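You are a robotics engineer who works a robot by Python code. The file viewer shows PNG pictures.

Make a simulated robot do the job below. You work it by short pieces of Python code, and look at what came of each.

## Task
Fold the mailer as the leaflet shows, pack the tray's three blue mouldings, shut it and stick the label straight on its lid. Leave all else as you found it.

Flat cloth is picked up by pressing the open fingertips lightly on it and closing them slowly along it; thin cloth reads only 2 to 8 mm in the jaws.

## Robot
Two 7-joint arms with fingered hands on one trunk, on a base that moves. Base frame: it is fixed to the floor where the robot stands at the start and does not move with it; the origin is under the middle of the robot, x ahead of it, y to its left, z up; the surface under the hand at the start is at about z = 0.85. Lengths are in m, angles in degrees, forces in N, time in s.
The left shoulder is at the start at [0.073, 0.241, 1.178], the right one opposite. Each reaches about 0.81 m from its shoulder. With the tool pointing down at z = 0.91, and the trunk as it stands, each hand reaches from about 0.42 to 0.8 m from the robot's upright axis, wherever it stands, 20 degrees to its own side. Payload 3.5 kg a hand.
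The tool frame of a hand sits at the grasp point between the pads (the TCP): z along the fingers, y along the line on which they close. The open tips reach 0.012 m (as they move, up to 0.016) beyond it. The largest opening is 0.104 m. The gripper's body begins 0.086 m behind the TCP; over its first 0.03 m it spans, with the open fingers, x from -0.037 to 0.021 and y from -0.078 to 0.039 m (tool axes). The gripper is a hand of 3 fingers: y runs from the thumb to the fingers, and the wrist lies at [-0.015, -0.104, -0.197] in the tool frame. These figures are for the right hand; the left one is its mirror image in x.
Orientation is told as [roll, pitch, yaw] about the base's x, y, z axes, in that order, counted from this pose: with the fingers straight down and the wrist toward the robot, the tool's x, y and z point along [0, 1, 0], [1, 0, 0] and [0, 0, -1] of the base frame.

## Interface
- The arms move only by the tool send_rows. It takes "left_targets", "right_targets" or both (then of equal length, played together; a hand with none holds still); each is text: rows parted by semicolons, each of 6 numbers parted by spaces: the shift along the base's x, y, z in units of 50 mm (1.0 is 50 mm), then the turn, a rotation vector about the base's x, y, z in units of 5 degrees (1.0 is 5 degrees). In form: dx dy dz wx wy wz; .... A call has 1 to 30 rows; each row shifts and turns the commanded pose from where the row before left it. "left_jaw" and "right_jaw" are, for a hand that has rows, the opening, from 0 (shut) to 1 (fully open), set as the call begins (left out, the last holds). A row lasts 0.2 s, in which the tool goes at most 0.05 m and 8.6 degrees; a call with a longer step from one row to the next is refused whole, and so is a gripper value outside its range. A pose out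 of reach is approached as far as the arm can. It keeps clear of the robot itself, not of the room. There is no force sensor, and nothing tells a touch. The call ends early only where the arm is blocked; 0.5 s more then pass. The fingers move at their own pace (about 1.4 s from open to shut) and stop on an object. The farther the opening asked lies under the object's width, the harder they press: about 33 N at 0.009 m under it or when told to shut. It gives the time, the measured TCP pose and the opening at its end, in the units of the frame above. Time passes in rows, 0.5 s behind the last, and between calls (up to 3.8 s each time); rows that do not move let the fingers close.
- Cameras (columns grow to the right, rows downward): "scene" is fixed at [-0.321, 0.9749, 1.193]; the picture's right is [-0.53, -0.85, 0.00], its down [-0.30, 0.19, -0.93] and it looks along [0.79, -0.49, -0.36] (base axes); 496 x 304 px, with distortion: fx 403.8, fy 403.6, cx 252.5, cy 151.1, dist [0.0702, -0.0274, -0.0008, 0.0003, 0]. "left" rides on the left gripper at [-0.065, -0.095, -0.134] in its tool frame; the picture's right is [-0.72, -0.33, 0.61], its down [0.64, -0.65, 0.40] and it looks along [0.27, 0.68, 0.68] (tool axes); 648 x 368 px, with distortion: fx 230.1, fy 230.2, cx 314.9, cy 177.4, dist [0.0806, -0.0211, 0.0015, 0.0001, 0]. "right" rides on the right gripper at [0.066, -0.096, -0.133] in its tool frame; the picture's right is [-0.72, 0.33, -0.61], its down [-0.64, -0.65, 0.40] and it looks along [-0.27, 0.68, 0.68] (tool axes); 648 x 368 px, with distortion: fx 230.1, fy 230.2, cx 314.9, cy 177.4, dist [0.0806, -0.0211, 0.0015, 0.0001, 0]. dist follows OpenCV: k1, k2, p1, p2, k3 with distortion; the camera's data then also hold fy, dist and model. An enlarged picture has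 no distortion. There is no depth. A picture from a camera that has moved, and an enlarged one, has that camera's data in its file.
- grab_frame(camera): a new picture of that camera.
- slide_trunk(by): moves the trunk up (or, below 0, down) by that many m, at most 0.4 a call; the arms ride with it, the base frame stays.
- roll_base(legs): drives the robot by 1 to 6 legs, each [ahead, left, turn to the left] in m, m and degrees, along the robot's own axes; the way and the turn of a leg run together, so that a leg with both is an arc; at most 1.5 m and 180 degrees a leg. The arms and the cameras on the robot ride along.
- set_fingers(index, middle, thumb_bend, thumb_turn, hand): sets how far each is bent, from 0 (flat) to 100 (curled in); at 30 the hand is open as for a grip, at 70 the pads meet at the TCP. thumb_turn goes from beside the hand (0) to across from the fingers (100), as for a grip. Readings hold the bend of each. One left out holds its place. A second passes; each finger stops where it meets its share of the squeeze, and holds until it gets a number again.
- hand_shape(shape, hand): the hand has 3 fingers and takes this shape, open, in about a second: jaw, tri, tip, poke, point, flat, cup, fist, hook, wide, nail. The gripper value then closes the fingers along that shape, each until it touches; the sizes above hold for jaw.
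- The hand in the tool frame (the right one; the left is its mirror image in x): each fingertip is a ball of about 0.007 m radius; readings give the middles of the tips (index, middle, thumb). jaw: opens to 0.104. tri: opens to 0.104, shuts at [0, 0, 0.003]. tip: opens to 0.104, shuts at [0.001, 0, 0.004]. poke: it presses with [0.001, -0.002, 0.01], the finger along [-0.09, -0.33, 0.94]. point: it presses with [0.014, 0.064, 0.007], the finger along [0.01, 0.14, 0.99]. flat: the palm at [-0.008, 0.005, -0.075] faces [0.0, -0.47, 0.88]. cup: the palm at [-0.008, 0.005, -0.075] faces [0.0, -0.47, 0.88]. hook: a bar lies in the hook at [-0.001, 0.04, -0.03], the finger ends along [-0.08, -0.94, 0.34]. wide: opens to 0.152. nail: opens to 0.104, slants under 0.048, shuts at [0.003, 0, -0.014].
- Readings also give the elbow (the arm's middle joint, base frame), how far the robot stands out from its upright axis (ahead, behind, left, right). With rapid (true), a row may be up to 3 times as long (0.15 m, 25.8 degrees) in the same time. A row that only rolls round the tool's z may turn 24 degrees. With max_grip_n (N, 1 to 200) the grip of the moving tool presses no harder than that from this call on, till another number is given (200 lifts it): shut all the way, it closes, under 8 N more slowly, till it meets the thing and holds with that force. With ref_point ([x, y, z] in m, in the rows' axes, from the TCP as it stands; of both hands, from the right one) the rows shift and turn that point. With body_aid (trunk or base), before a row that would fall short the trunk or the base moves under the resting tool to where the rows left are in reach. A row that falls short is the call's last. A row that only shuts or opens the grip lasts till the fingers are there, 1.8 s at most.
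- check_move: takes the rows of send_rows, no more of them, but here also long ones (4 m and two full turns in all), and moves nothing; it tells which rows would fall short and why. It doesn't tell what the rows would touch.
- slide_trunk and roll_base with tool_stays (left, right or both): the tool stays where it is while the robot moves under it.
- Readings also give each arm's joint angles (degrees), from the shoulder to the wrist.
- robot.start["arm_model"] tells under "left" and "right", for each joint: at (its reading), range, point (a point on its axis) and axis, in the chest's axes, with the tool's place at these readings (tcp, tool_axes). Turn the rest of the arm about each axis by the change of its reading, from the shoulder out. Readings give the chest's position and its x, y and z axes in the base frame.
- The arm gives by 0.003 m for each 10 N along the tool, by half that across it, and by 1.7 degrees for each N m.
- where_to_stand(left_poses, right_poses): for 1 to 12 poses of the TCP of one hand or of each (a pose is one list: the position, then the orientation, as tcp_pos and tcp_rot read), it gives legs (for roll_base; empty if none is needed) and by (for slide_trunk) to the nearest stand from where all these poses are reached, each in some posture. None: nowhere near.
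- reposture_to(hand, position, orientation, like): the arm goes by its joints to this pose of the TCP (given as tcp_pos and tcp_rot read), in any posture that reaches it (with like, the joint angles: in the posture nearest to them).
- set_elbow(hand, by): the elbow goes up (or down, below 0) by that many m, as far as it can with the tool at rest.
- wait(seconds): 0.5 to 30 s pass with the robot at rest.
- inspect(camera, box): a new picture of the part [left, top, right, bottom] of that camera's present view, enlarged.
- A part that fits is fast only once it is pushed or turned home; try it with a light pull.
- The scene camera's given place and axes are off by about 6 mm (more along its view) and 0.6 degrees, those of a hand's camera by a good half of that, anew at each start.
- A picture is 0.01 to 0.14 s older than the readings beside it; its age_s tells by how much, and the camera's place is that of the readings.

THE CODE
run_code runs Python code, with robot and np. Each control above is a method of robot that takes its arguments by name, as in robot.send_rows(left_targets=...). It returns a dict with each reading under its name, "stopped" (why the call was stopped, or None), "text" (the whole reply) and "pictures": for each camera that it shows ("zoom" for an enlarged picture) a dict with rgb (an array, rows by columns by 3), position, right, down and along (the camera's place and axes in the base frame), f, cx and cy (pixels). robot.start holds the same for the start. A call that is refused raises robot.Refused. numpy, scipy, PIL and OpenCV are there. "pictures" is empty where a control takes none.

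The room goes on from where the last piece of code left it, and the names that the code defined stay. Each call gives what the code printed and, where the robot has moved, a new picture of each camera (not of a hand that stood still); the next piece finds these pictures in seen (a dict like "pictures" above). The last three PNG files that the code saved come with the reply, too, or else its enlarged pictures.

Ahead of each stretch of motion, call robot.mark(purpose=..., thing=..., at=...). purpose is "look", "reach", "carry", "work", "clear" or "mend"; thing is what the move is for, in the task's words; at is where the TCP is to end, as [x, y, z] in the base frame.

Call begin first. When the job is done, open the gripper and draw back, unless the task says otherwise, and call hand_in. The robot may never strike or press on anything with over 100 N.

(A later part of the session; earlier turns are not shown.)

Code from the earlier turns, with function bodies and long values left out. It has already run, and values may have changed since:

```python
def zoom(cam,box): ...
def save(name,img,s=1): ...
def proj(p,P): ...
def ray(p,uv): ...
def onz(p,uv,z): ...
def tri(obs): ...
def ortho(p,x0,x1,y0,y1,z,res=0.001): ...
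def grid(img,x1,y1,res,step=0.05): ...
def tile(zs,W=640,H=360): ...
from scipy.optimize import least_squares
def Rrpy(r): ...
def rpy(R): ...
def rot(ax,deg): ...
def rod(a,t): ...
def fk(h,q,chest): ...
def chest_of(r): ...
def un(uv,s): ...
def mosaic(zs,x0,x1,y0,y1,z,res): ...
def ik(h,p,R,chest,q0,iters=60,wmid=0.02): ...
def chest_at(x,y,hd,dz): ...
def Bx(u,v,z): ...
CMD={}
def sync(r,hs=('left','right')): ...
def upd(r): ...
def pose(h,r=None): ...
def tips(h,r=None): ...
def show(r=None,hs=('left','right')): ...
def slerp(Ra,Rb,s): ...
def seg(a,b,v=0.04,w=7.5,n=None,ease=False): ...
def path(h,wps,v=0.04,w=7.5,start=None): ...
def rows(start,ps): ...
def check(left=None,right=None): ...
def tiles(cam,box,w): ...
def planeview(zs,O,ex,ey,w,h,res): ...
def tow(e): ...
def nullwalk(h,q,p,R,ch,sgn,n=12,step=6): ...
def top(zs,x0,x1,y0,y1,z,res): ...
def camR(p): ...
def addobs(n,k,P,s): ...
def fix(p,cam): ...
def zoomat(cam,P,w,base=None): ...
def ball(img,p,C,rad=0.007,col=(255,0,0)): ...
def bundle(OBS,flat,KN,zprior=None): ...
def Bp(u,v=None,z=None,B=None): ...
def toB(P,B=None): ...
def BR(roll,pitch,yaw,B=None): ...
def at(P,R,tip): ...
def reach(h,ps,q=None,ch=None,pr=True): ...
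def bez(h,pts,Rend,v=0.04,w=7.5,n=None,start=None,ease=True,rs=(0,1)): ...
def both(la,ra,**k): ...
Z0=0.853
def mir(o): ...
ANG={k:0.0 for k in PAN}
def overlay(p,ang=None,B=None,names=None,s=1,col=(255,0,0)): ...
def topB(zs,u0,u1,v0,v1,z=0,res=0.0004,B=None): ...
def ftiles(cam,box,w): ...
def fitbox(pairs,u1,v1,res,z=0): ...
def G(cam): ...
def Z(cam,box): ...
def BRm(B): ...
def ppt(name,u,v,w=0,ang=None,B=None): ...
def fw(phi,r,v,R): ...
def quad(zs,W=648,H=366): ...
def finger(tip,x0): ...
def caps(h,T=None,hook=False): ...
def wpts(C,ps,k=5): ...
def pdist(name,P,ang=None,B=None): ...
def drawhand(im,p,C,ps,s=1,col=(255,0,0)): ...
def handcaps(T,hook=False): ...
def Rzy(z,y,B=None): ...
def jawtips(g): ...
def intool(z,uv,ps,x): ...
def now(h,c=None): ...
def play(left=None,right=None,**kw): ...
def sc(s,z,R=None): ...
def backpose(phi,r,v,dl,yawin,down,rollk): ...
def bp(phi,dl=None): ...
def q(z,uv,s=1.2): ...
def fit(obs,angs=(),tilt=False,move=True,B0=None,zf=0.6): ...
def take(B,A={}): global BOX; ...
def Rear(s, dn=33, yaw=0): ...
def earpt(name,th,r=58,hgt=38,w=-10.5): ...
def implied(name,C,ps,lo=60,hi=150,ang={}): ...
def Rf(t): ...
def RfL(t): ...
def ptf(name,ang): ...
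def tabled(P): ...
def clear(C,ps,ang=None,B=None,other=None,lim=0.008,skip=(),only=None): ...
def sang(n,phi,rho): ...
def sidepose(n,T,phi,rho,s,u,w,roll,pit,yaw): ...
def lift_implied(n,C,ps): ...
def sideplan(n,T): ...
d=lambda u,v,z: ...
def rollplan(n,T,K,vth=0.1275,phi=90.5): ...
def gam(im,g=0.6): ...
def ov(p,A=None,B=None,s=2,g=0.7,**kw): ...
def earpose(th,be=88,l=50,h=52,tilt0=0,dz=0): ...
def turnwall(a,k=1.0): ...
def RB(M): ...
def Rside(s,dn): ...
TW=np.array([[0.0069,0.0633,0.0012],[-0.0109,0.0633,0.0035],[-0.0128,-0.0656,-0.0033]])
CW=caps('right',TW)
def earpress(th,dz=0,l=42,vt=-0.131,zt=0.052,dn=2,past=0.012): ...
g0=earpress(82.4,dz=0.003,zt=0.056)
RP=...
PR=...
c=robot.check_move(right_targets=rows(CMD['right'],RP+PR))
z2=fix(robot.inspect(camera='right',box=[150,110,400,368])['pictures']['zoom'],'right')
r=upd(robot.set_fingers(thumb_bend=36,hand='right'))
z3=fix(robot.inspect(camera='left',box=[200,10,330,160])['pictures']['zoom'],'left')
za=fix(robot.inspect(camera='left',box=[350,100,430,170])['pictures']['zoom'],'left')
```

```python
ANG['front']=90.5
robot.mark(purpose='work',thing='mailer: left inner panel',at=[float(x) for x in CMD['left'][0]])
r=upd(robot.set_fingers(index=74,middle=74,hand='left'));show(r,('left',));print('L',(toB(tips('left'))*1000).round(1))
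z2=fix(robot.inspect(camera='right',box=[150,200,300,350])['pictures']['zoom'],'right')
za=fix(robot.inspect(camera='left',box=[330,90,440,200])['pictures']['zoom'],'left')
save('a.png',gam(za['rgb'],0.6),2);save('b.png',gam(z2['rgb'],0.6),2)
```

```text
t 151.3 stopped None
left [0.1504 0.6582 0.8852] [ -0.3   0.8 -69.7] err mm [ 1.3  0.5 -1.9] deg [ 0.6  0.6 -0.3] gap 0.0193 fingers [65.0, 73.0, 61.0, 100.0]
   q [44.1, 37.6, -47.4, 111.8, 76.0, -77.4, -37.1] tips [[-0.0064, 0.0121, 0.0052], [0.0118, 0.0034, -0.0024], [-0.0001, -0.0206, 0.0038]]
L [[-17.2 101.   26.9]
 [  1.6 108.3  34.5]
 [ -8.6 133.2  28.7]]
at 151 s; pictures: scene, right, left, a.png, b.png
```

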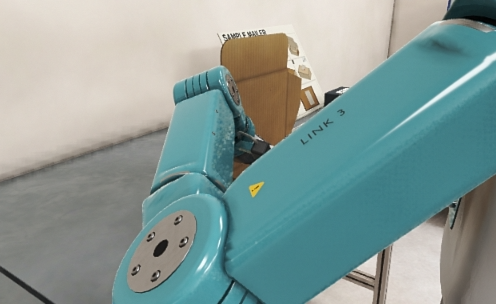

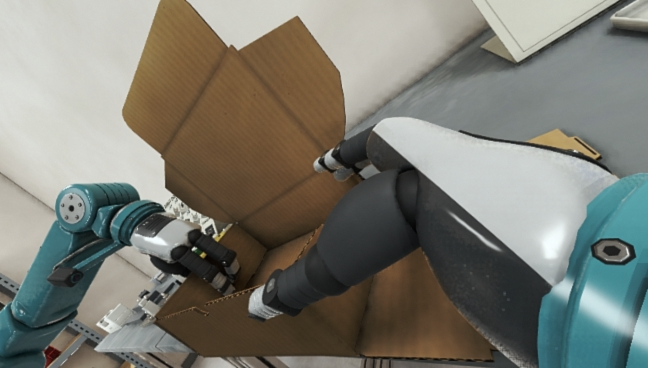

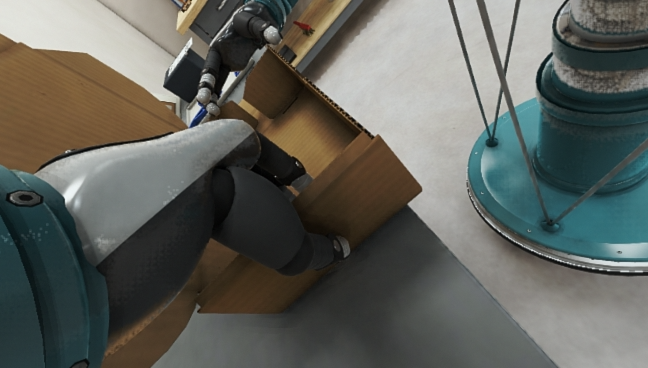

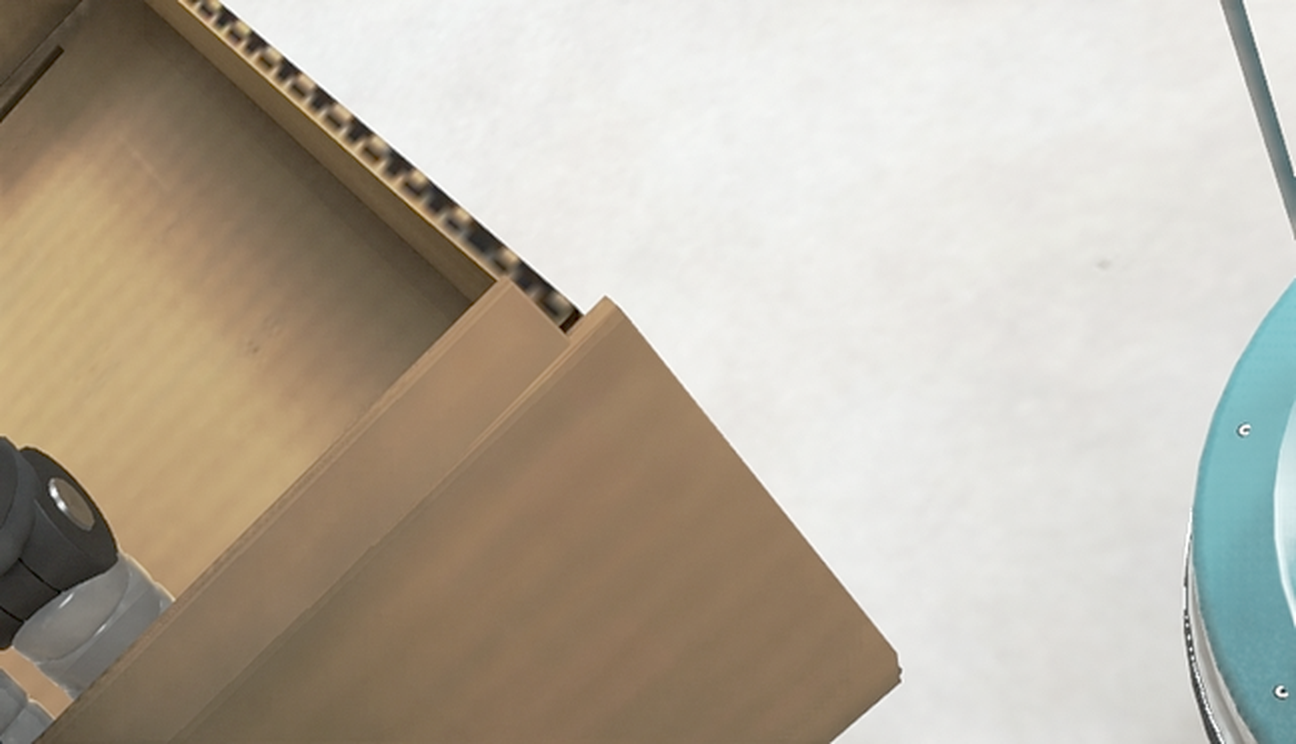

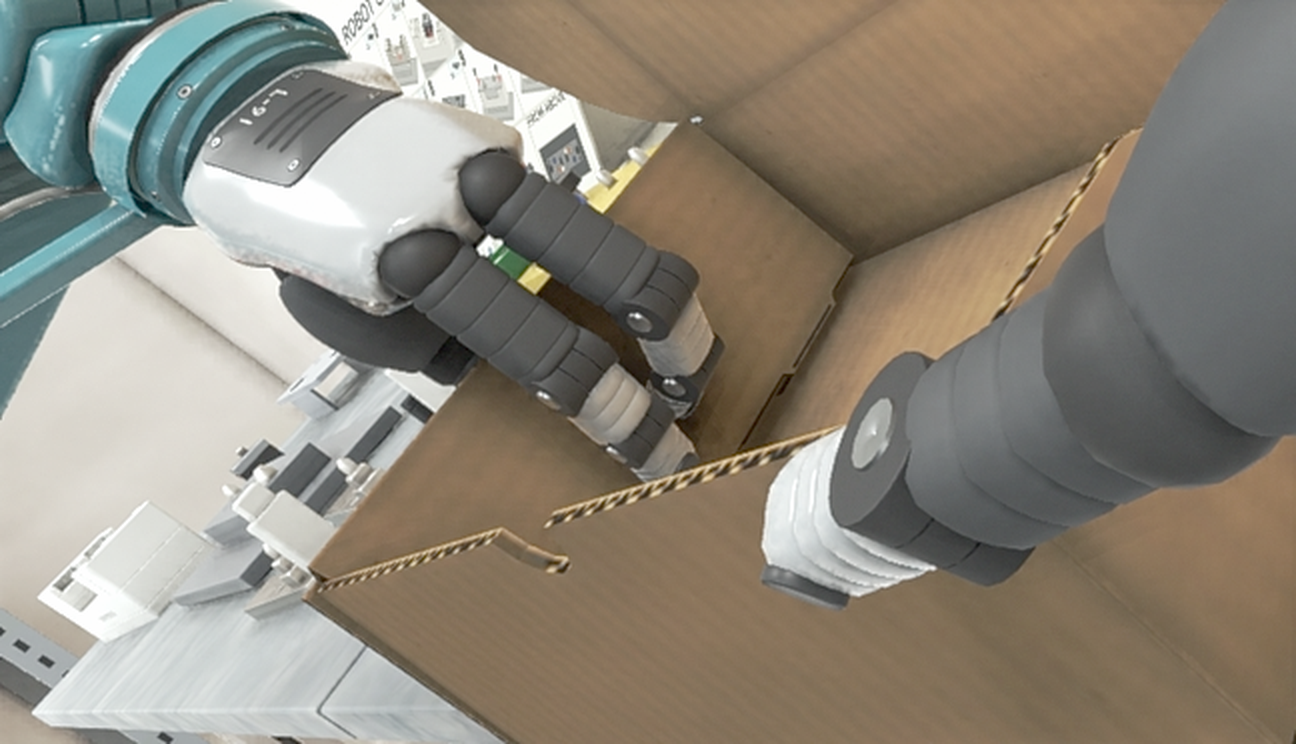

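```python
z5=fix(robot.inspect(camera='right',box=[235,235,285,295])['pictures']['zoom'],'right')
z4=fix(robot.inspect(camera='left',box=[170,100,440,330])['pictures']['zoom'],'left')
save('a.png',gam(z5['rgb'],0.5),2);save('b.png',gam(z4['rgb'],0.7),2)
r=robot.check_move(left_targets='0 0 0 0 0 0'); print(r['text'])
```

```text
every row is in reach
left fingertips at the last pose, as now bent (base frame): [[0.148, 0.646, 0.88], [0.161, 0.66, 0.887], [0.142, 0.679, 0.881]]
at 151 s; pictures: scene, a.png, b.png
```

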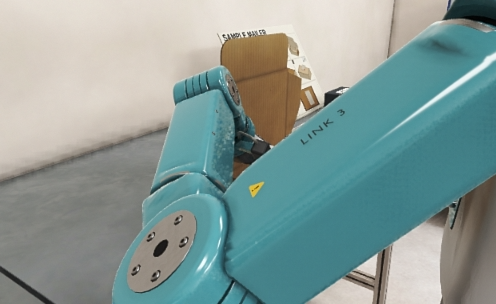

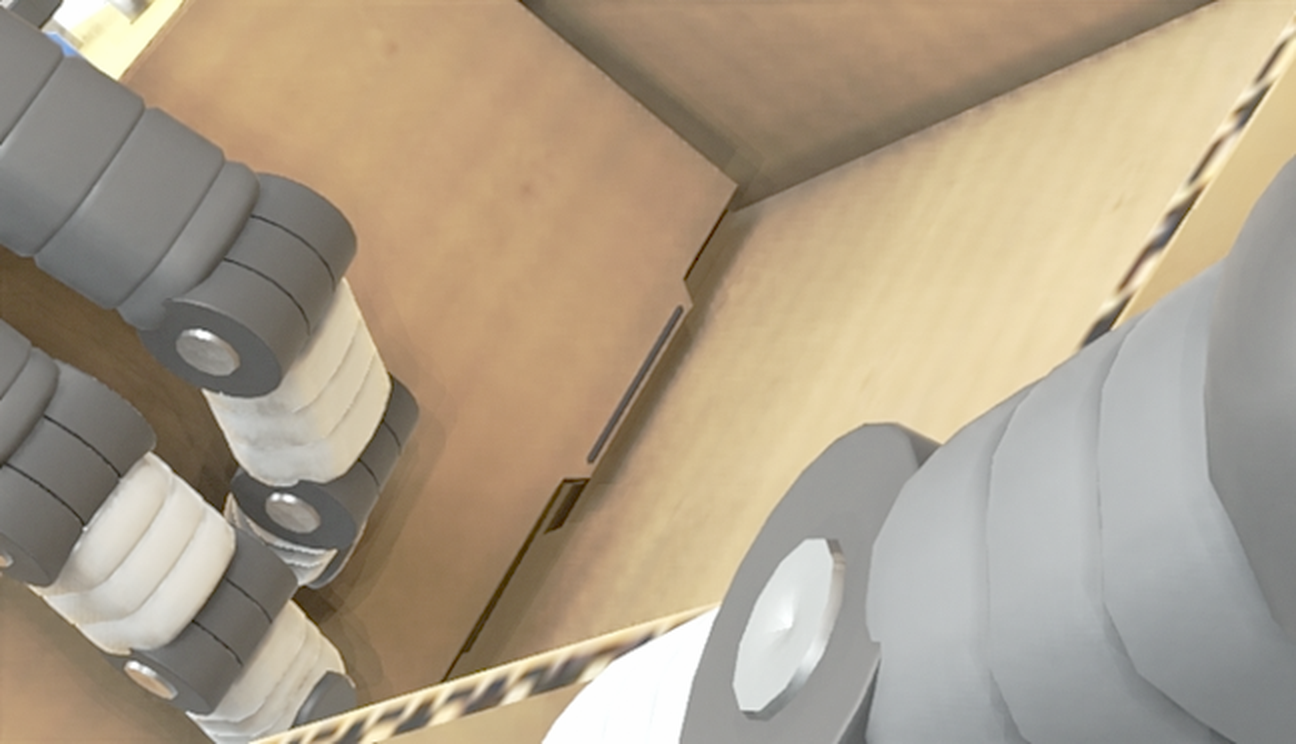

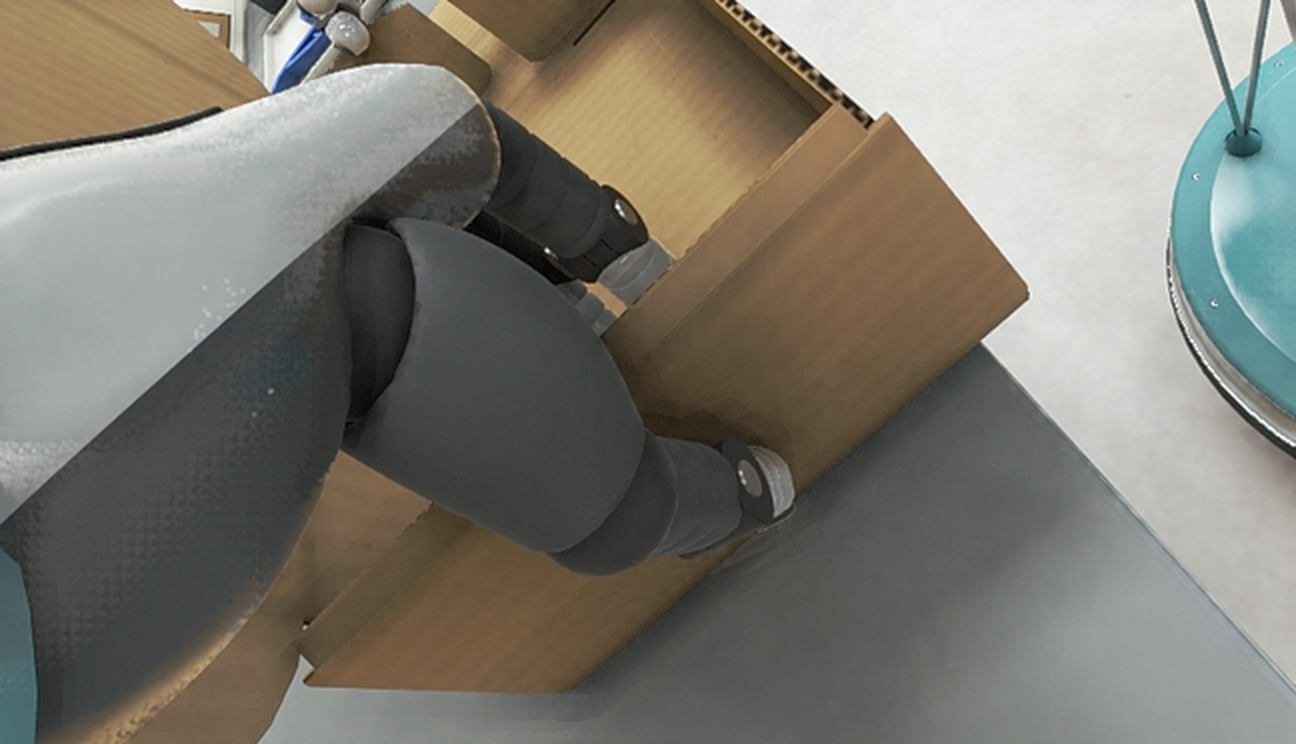

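```python
obs=[(z5,un((737,186),2),'inL',(70.7,269,-3)),(z5,un((588,478),2),'inL',(25.5,269,-3)),(z5,un((557,531),2),'base',(24.7,110,0)),(z5,un((900,137),2),'base',(75,0,0),(75,100,0)),(z5,un((1150,27),2),'base',(75,0,0),(75,100,0)),(z5,un((150,40),2),'inL',(-74,198.5,-3),(74,198.5,-3)),
(z2,un((305,600),2),'front',(-148.5,115.5,-3)),(z2,un((695,120),2),'back',(149.5,115.5,0)),
(za,un((901,675),2),'outL',(-78,118.5,-3)),(za,un((624,312),2),'outL',(-78,192,-3)),(za,un((508,279),2),'brL',(-74,198.5,-3)),(za,un((582,312),2),'front',(-148.5,115.5,-3)),(za,un((61,48),2),'base',(-56.3,-112,0)),
(z4,un((566,692),2),'outL',(78,118.5,-3)),(z4,un((308,686),2),'outL',(78,192,-3)),(z4,un((306,630),2),'brL',(74,198.5,-3)),(z4,un((575,46),2),'base',(-24.7,-112,0))]
B,A=fit(obs,angs=('front','back','inL','brL','outL'),tilt=True)
Bq=dict(C=np.r_[B['C'][:2],Z0],th=B['th'])
print('L',(toB(tips('left'),Bq)*1000).round(1));print('R',(toB(tips('right'),Bq)*1000).round(1))
for nm,pt in (('outL',(0,192,-3)),('outL',(0,150,-3)),('inL',(0,198.5,-1.5)),('inL',(0,240,-3)),('inL',(0,269,-1.5))): print(nm,pt,(toB(ppt(nm,*pt,A,Bq),Bq)*1000).round(1))
save('a.png',ov(z5,A,B),1)
```

```text
res [1.6 1.3 0.5 0.8 1.5 3.3 4.1 1.8 1.2 1.2 1.3 1.2 0.1 3.3 4.2 5.2 1.2]
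C [0.2026 0.5707 0.8539] th 24.5 pi -0.9 ro 1.4 {'front': 91.6, 'back': 86.8, 'inL': 101.2, 'brL': 67.9, 'outL': 89.7}
L [[-18.5  89.7  26.9]
 [  0.3  97.   34.5]
 [ -9.9 121.8  28.7]]
R [[  26.3 -125.6   89.8]
 [  34.7 -131.1   69.6]
 [ -89.2 -111.9   72.4]]
outL (0, 192, -3) [ -0.  120.4  72. ]
outL (0, 150, -3) [ -0.  120.2  30. ]
inL (0, 198.5, -1.5) [ -0.  112.9  74.5]
inL (0, 240, -3) [  0.  103.4  34.1]
inL (0, 269, -1.5) [-0.  99.2  5.3]
at 151 s; pictures: a.png
```

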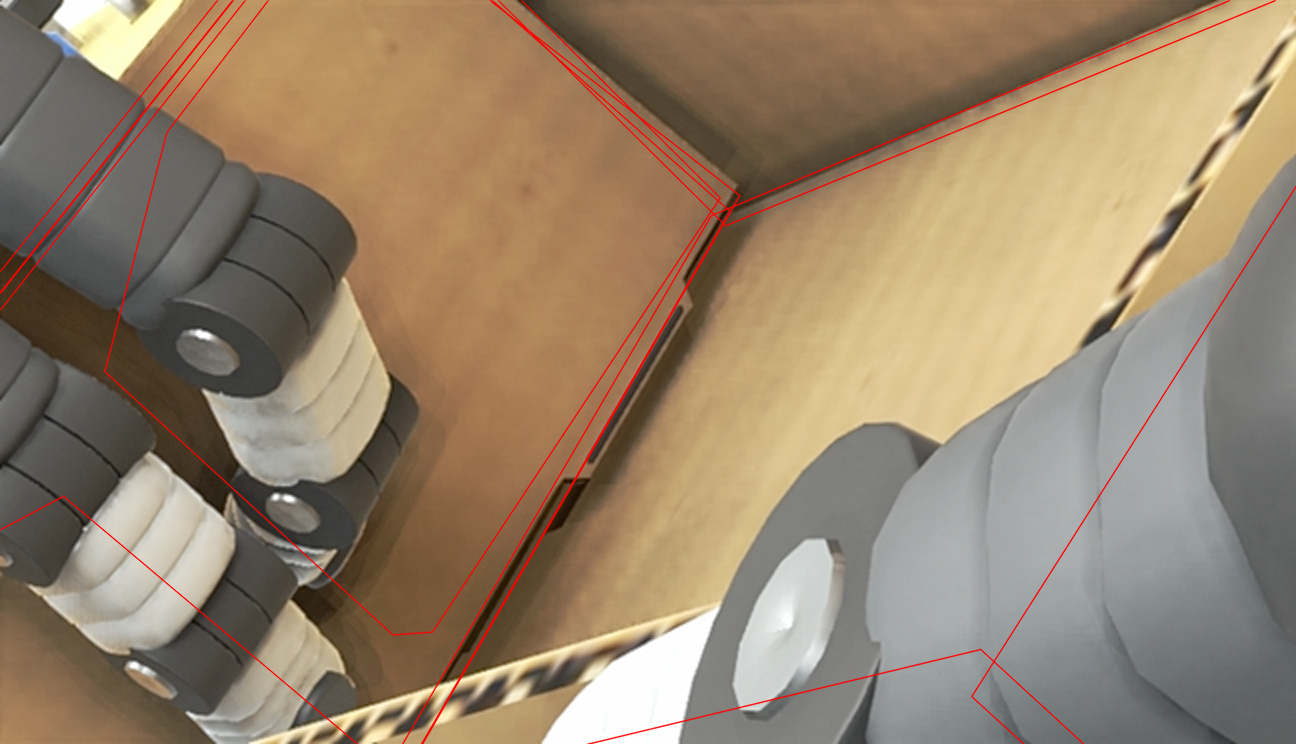

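```python
z3=fix(robot.inspect(camera='left',box=[200,10,330,160])['pictures']['zoom'],'left')
z6=fix(robot.inspect(camera='right',box=[150,110,400,368])['pictures']['zoom'],'right')
B,A=fit(obs,angs=('front','back','inL','brL','outL'))
save('a.png',ov(z3,A,B),1);save('b.png',ov(z6,A,B),1);save('c.png',ov(z4,A,B),1)
```

```text
res [2.  1.4 1.4 2.  1.7 3.2 3.4 3.7 1.7 0.7 0.7 1.1 4.5 2.  2.7 5.5 5.3]
C [0.202  0.5709 0.8556] th 24.4 pi -0.0 ro 0.0 {'front': 91.0, 'back': 86.5, 'inL': 118.2, 'brL': 49.5, 'outL': 91.6}
at 151 s; pictures: a.png, b.png, c.png
```

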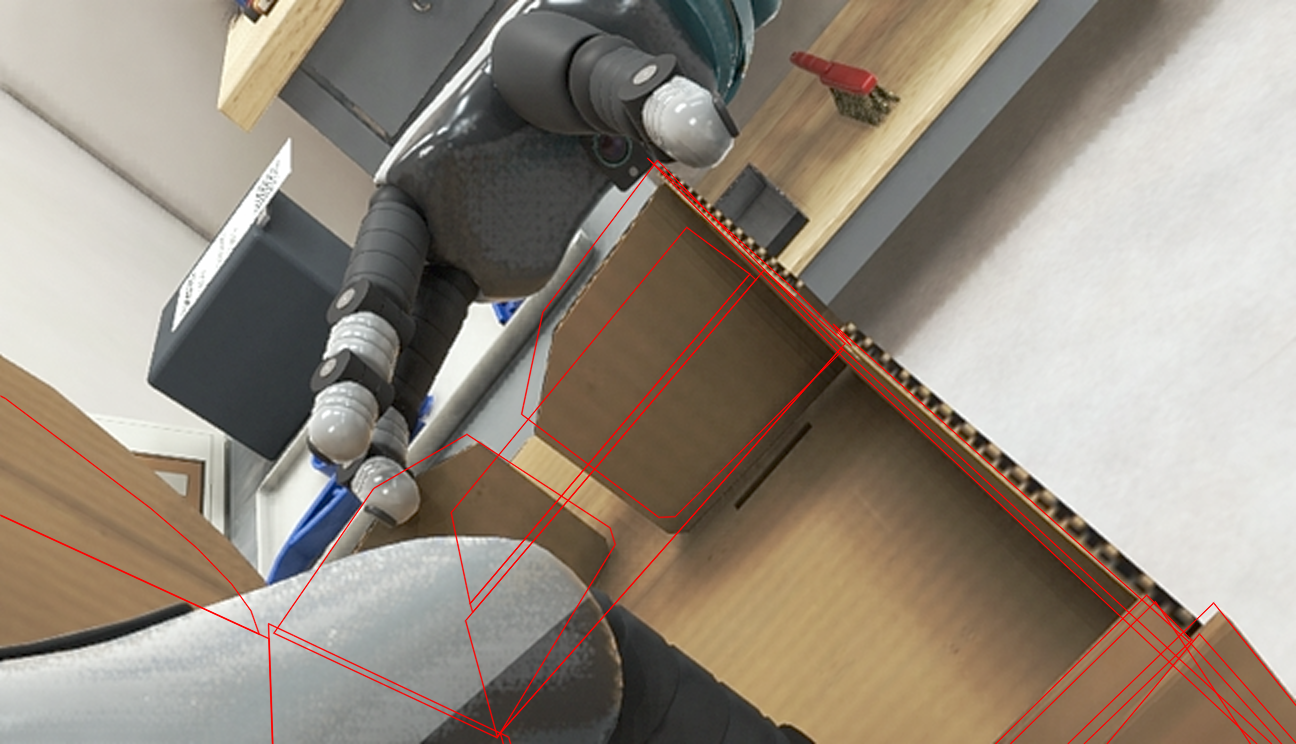

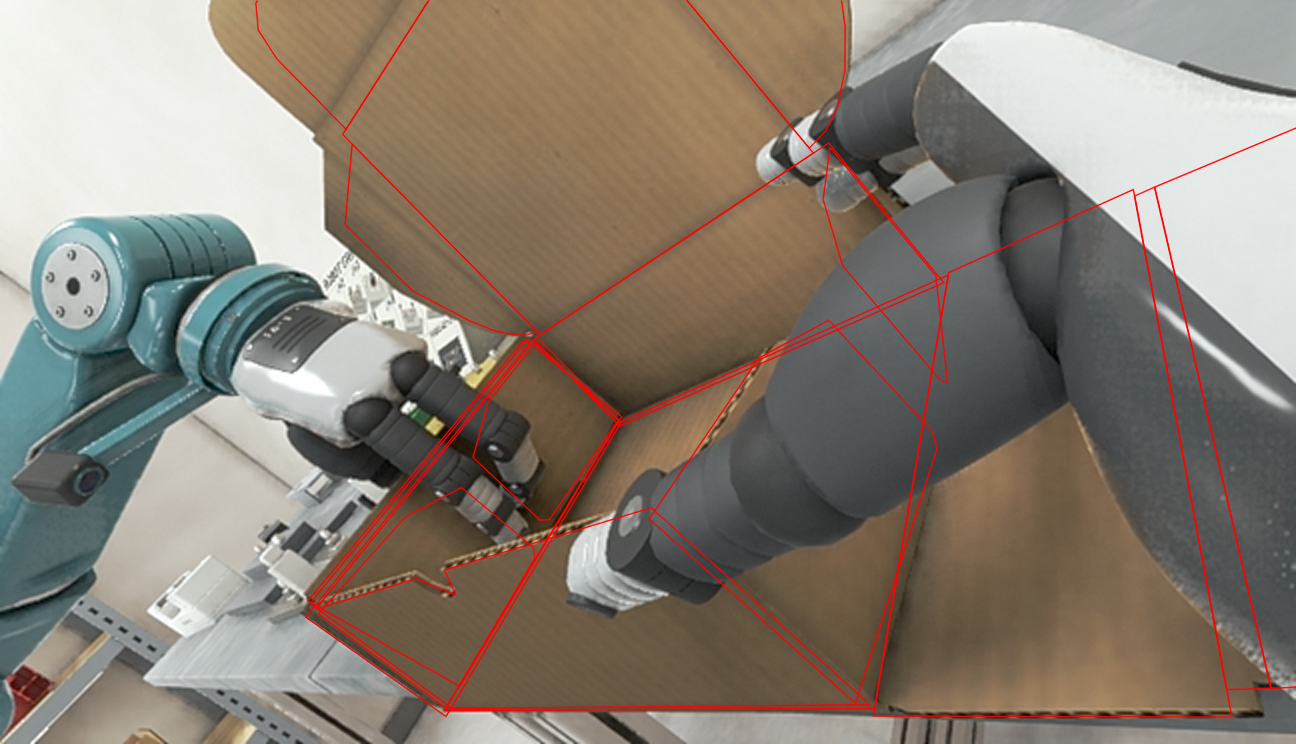

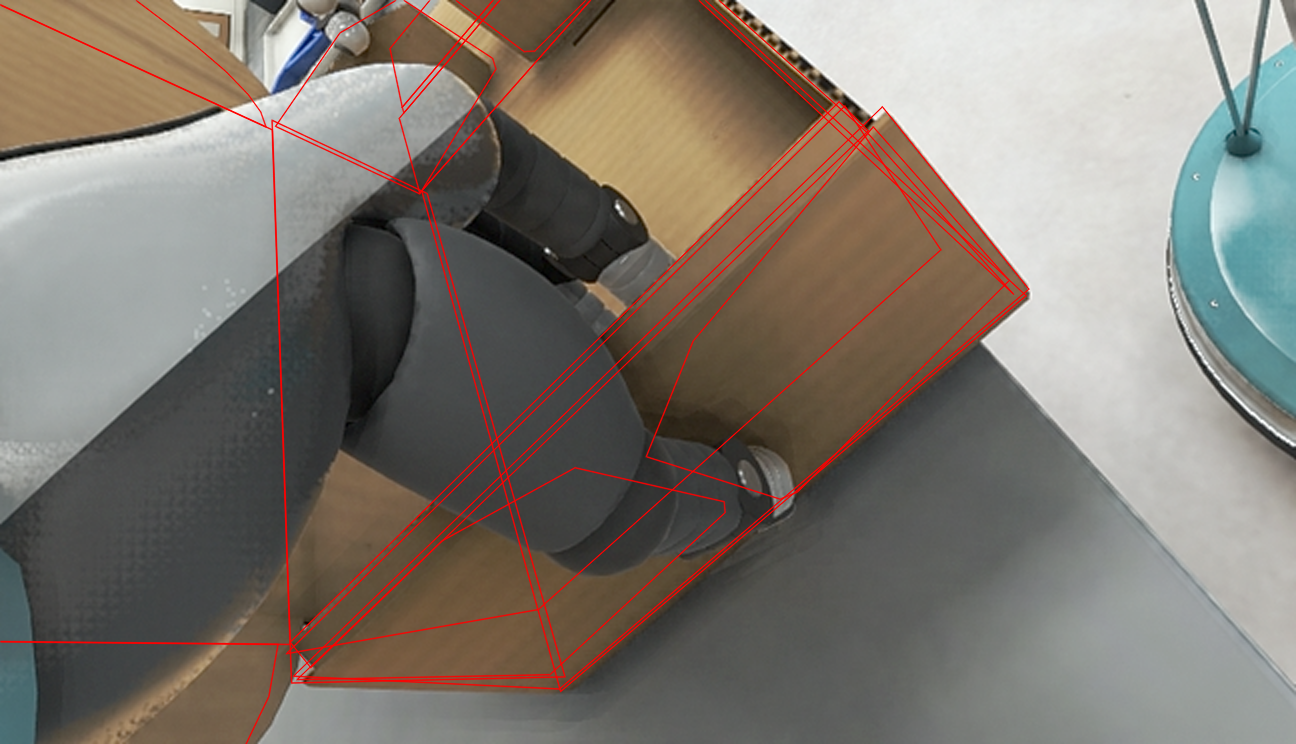

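```python
r=upd(robot.wait(seconds=1.0));show(r)
z5=fix(robot.inspect(camera='right',box=[235,235,285,295])['pictures']['zoom'],'right')
z4=fix(robot.inspect(camera='left',box=[170,100,440,330])['pictures']['zoom'],'left')
z3=fix(robot.inspect(camera='left',box=[200,10,330,160])['pictures']['zoom'],'left')
save('a.png',gam(z5['rgb'],0.5),2);save('b.png',gam(z4['rgb'],0.7),2);save('c.png',gam(z3['rgb'],0.7),2)
```

```text
t 152.3 stopped None
left [0.1506 0.6587 0.8853] [ -0.3   0.8 -69.7] err mm [ 1.5  1.  -1.8] deg [ 0.6  0.6 -0.3] gap 0.0195 fingers [65.0, 73.0, 61.0, 100.0]
   q [44.2, 37.6, -47.4, 111.8, 75.9, -77.4, -37.1] tips [[-0.0064, 0.0121, 0.0052], [0.0118, 0.0034, -0.0024], [-0.0006, -0.0226, 0.0042]]
right [0.2207 0.4455 0.9281] [87.7 -4.9 18.5] err mm [-0.6 -0.3  6.1] deg [ 0.1 -1.2  0.3] gap 0.1001 fingers [27.0, 27.0, 35.0, 97.0]
   q [-13.4, 19.6, -0.3, 112.7, 108.9, -42.3, -5.1] tips [[0.0069, 0.0633, 0.0012], [-0.0119, 0.0652, 0.0006], [0.0014, -0.0529, 0.0025]]
at 153 s; pictures: scene, right, a.png, b.png, c.png
```

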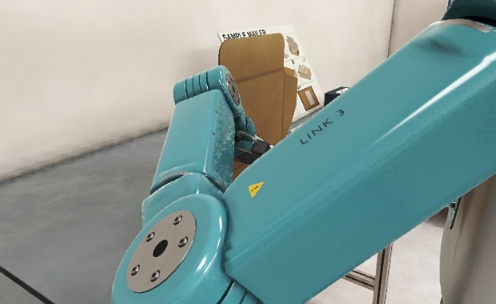

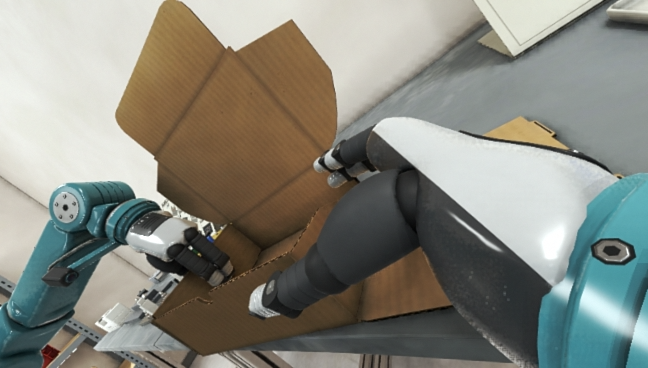

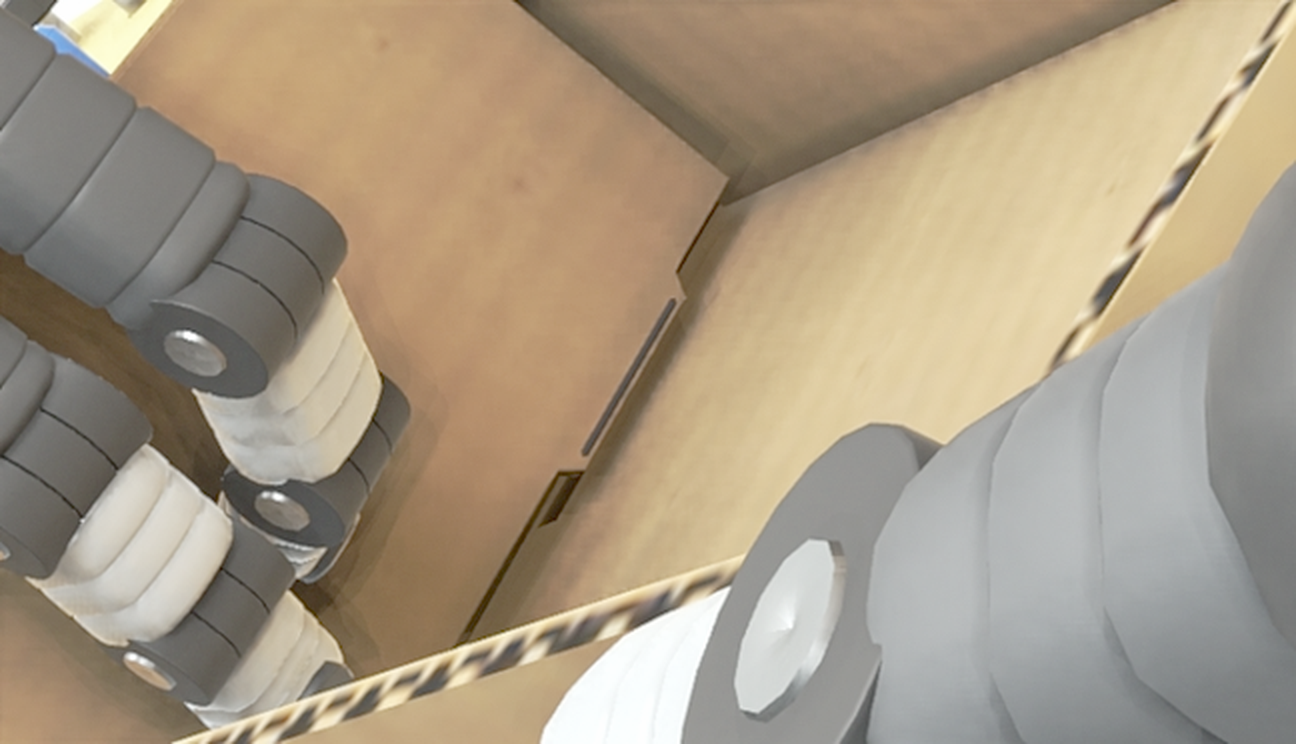

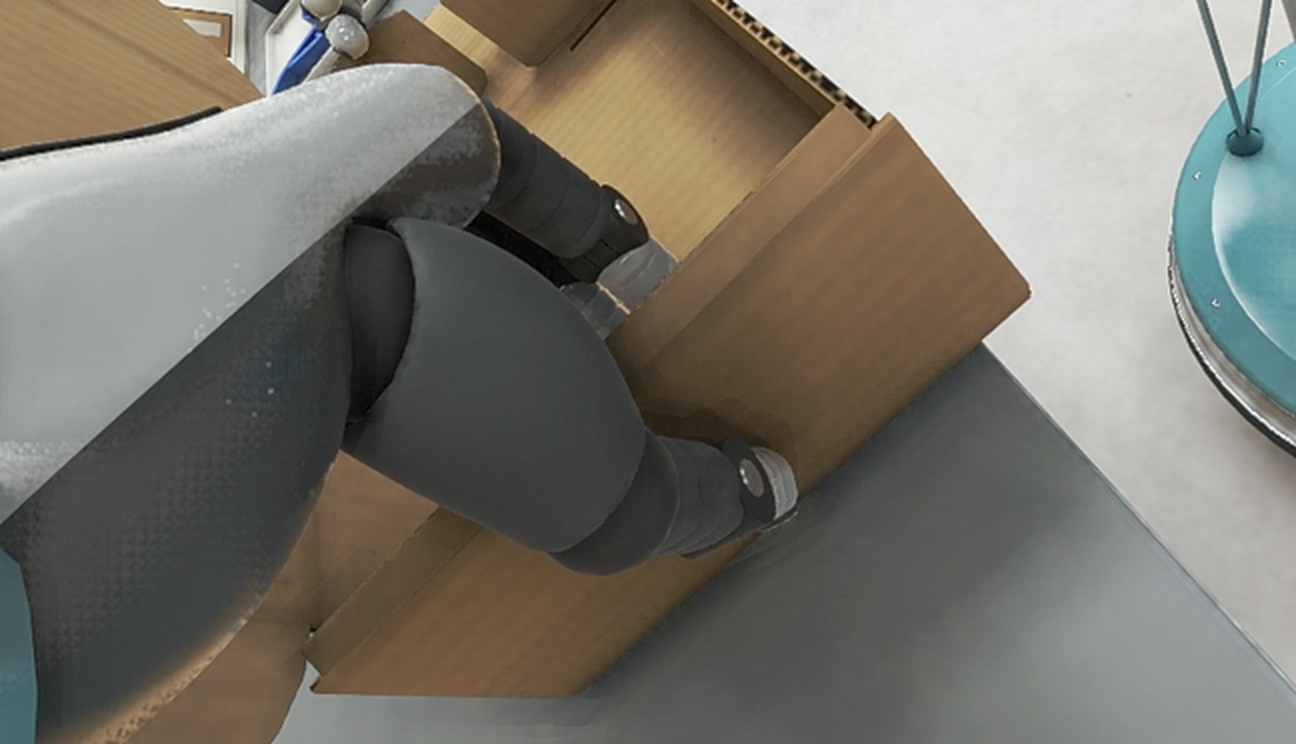

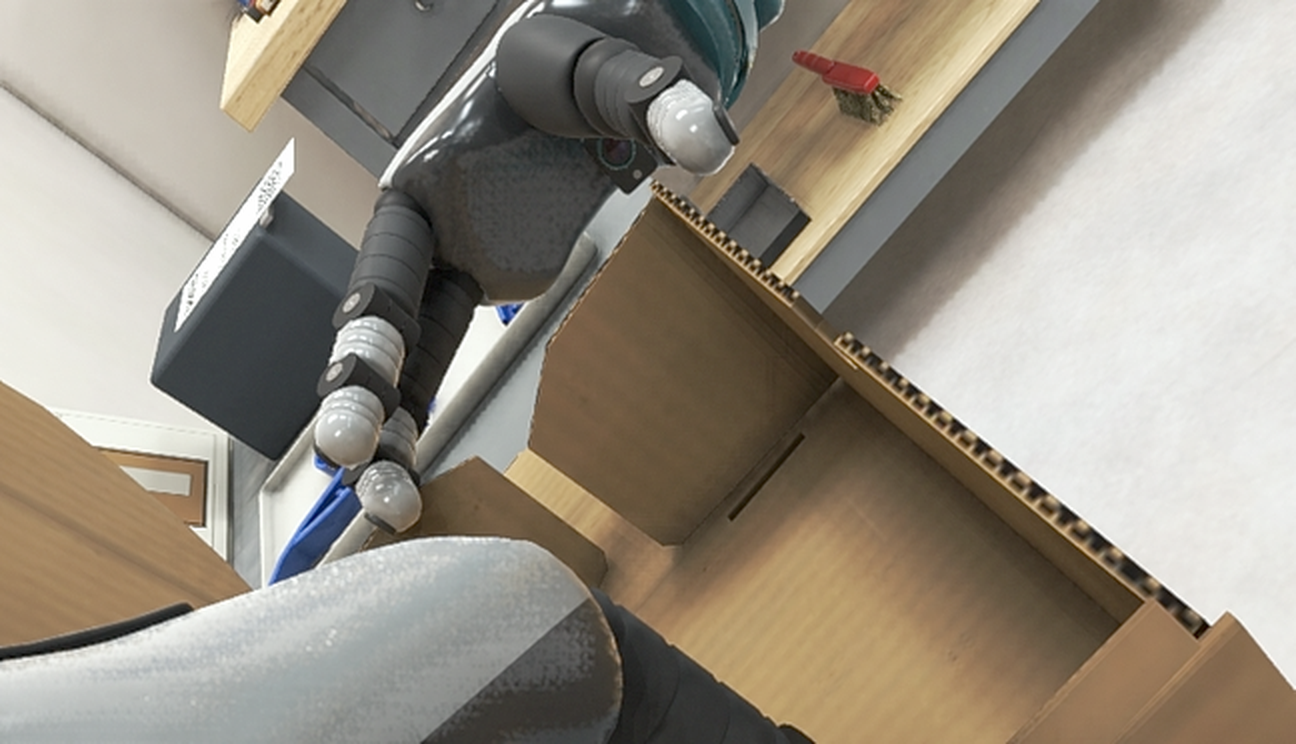

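```python
za=fix(robot.inspect(camera='left',box=[335,110,405,160])['pictures']['zoom'],'left')
zb=fix(robot.inspect(camera='left',box=[175,275,245,325])['pictures']['zoom'],'left')
zc=fix(robot.inspect(camera='right',box=[140,290,190,335])['pictures']['zoom'],'right')
save('a.png',gam(za['rgb'],0.6),2);save('b.png',gam(zb['rgb'],0.6),2);save('c.png',gam(zc['rgb'],0.6),2)
```

```text
at 153 s; pictures: a.png, b.png, c.png
```

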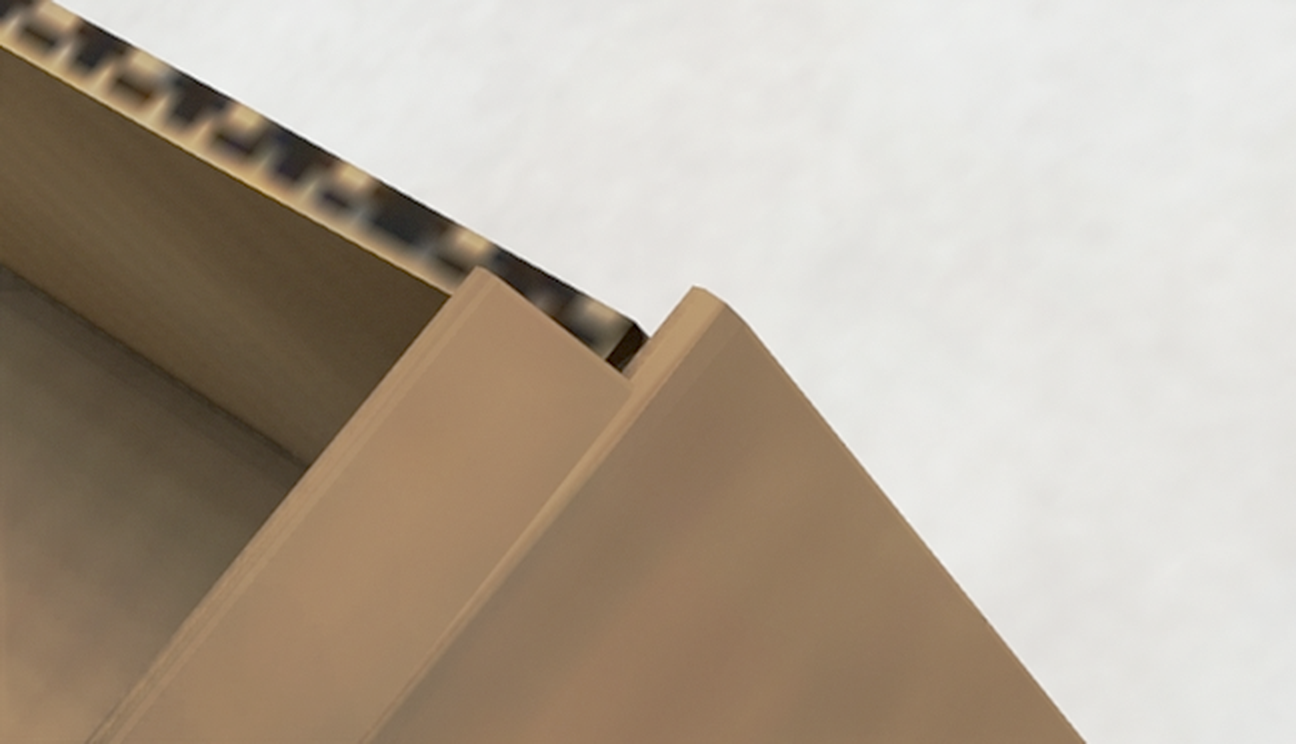

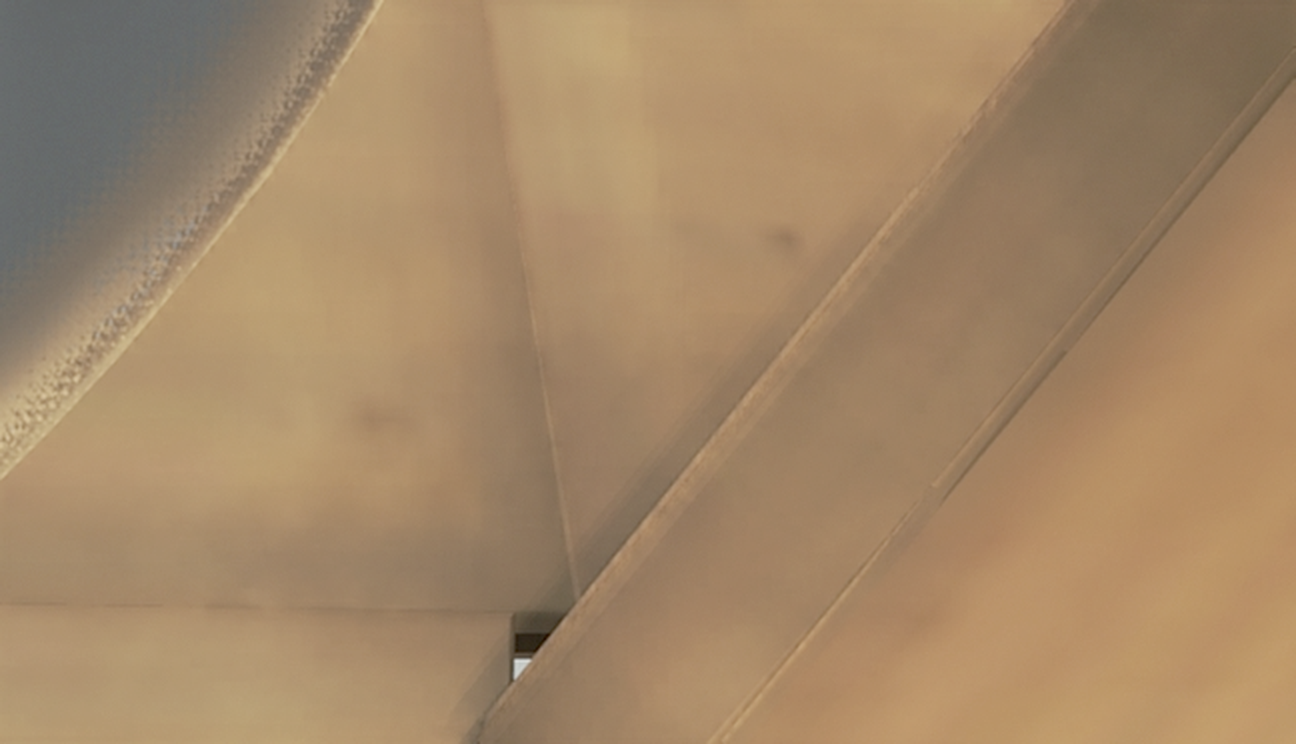

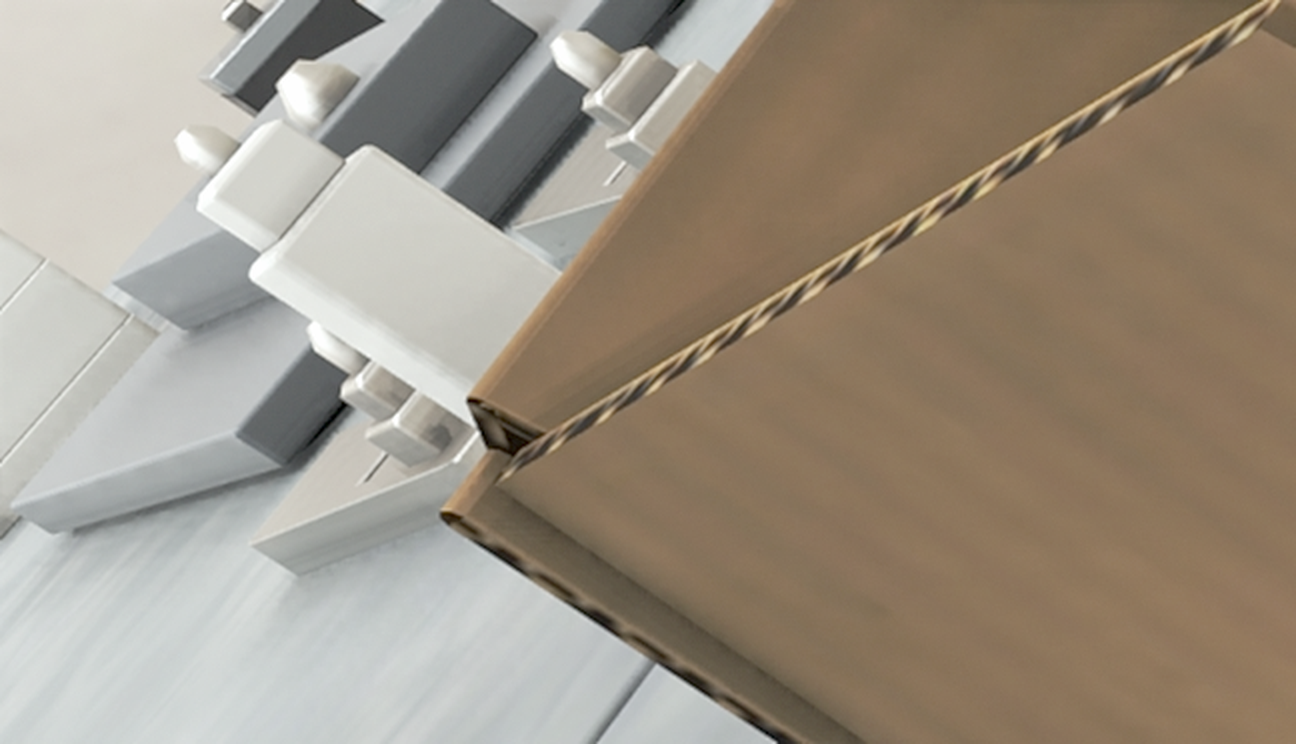

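```python
obs=[(z5,un((728,177),2),'inL',(70.7,269,-3)),(z5,un((584,470),2),'inL',(25.5,269,-3)),(z5,un((557,519),2),'base',(24.7,110,0)),(z5,un((900,120),2),'base',(75,0,0),(75,100,0)),
(zc,un((500,483),2),'front',(-148.5,115.5,-3)),(zc,un((445,517),2),'outL',(-78,192,-1.5)),(zc,un((780,744),2),'outL',(-78,192,-3),(-78,118,-3)),(zc,un((474,404),2),'brL',(-74,198.5,-1.5)),(zc,un((860,742),2),'front',(-148.5,115.5,-3),(-76.5,115.5,-3)),
(z4,un((1030,291),2),'outL',(-78,118.5,-3)),(za,un((750,330),2),'outL',(-78,192,-3)),(za,un((490,274),2),'brL',(-74,198.5,-3)),(za,un((633,320),2),'front',(-148.5,115.5,-3)),(z3,un((803,436),2),'base',(-56.3,-112,0)),(z3,un((730,519),2),'base',(-24.7,-112,0)),(z3,un((655,181),2),'front',(-148.5,-115.5,-3)),
(z4,un((577,695),2),'outL',(78,118.5,-3)),(z4,un((313,693),2),'outL',(78,192,-3)),(z3,un((473,458),2),'beR',(131.5,-187.3,0)),(z3,un((529,447),2),'feR',(-131.3,-187.3,0)),(zb,un((514,613),2),'lid',(149.5,107.5,0))]
B,A=fit(obs,angs=('front','back','inL','brL','outL','beR','feR'),tilt=True)
Bq=dict(C=np.r_[B['C'][:2],Z0],th=B['th'])
print('L',(toB(tips('left'),Bq)*1000).round(1));print('R',(toB(tips('right'),Bq)*1000).round(1))
print([(toB(ppt('base',u,v,0,A,B),Bq)*1000).round(1) for u,v in((-76,118),(76,118),(76,-118),(-76,-118))])
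for nm,pt in (('outL',(0,192,-3)),('outL',(0,150,-3)),('inL',(0,198.5,-1.5)),('inL',(0,240,-3)),('inL',(0,269,-1.5))): print(nm,pt,(toB(ppt(nm,*pt,A,Bq),Bq)*1000).round(1))
def bridge(pic,a,b):
    P0=ppt('brL',-74,192,-3,A,B);d=(un(b,2)-un(a,2))
    out=[]
    for be in range(30,95,5):
        A2={**A,'brL':be};q=proj(pic,np.array([ppt('brL',-74,192,-3,A2,B),ppt('brL',-74,198.5,-3,A2,B)]));e=q[1]-q[0];out.append((be,round(float(np.degrees(np.arctan2(e[1],e[0])-np.arctan2(d[1],d[0]))),1),round(float(np.linalg.norm(e)/np.linalg.norm(d)),2)))
    return out
print(bridge(za,(631,380),(490,274)));print(bridge(zc,(492,447),(468,402)))
```

```text
res [ 3.3  1.2  3.1  4.5  0.7  0.8  0.1  1.6  0.8  0.4  0.6  1.   3.1  0.7  0.4  1.   2.8  2.6  0.6  0.1 11.3]
C [0.2052 0.5713 0.8527] th 25.8 pi 0.6 ro 1.0 {'front': 91.7, 'back': 88.1, 'inL': 130.4, 'brL': 38.3, 'outL': 91.8, 'beR': 67.1, 'feR': 80.0}
L [[-18.6  91.1  27. ]
 [  0.3  97.9  34.6]
 [ -9.5 125.1  28.4]]
R [[  21.3 -126.5   87.3]
 [  24.6 -128.3   68.8]
 [ -92.9 -110.7   71.9]]
[array([-76. , 118. ,   2.6]), array([ 76. , 118. ,   1.1]), array([  76. , -118. ,   -3.1]), array([ -76. , -118. ,   -1.6])]
outL (0, 192, -3) [ -0.  117.7  72. ]
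outL (0, 150, -3) [  0. 119.  30.]
inL (0, 198.5, -1.5) [  0.  112.   76.9]
inL (0, 240, -3) [  0.  103.7  36.3]
inL (0, 269, -1.5) [ -0.  100.4   7.4]
[(30, 8.0, 1.03), (35, 7.6, 1.04), (40, 7.2, 1.05), (45, 6.8, 1.05), (50, 6.5, 1.04), (55, 6.1, 1.02), (60, 5.7, 0.99), (65, 5.3, 0.96), (70, 4.8, 0.92), (75, 4.3, 0.88), (80, 3.8, 0.82), (85, 3.2, 0.77), (90, 2.5, 0.7)]
[(30, -16.8, 1.41), (35, -14.2, 1.31), (40, -11.2, 1.19), (45, -7.5, 1.07), (50, -2.9, 0.95), (55, 3.1, 0.83), (60, 11.0, 0.72), (65, 21.9, 0.61), (70, 36.5, 0.54), (75, 54.6, 0.5), (80, 73.5, 0.51), (85, 89.9, 0.57), (90, 102.5, 0.66)]
at 153 s; pictures: none, as the robot has not moved
```

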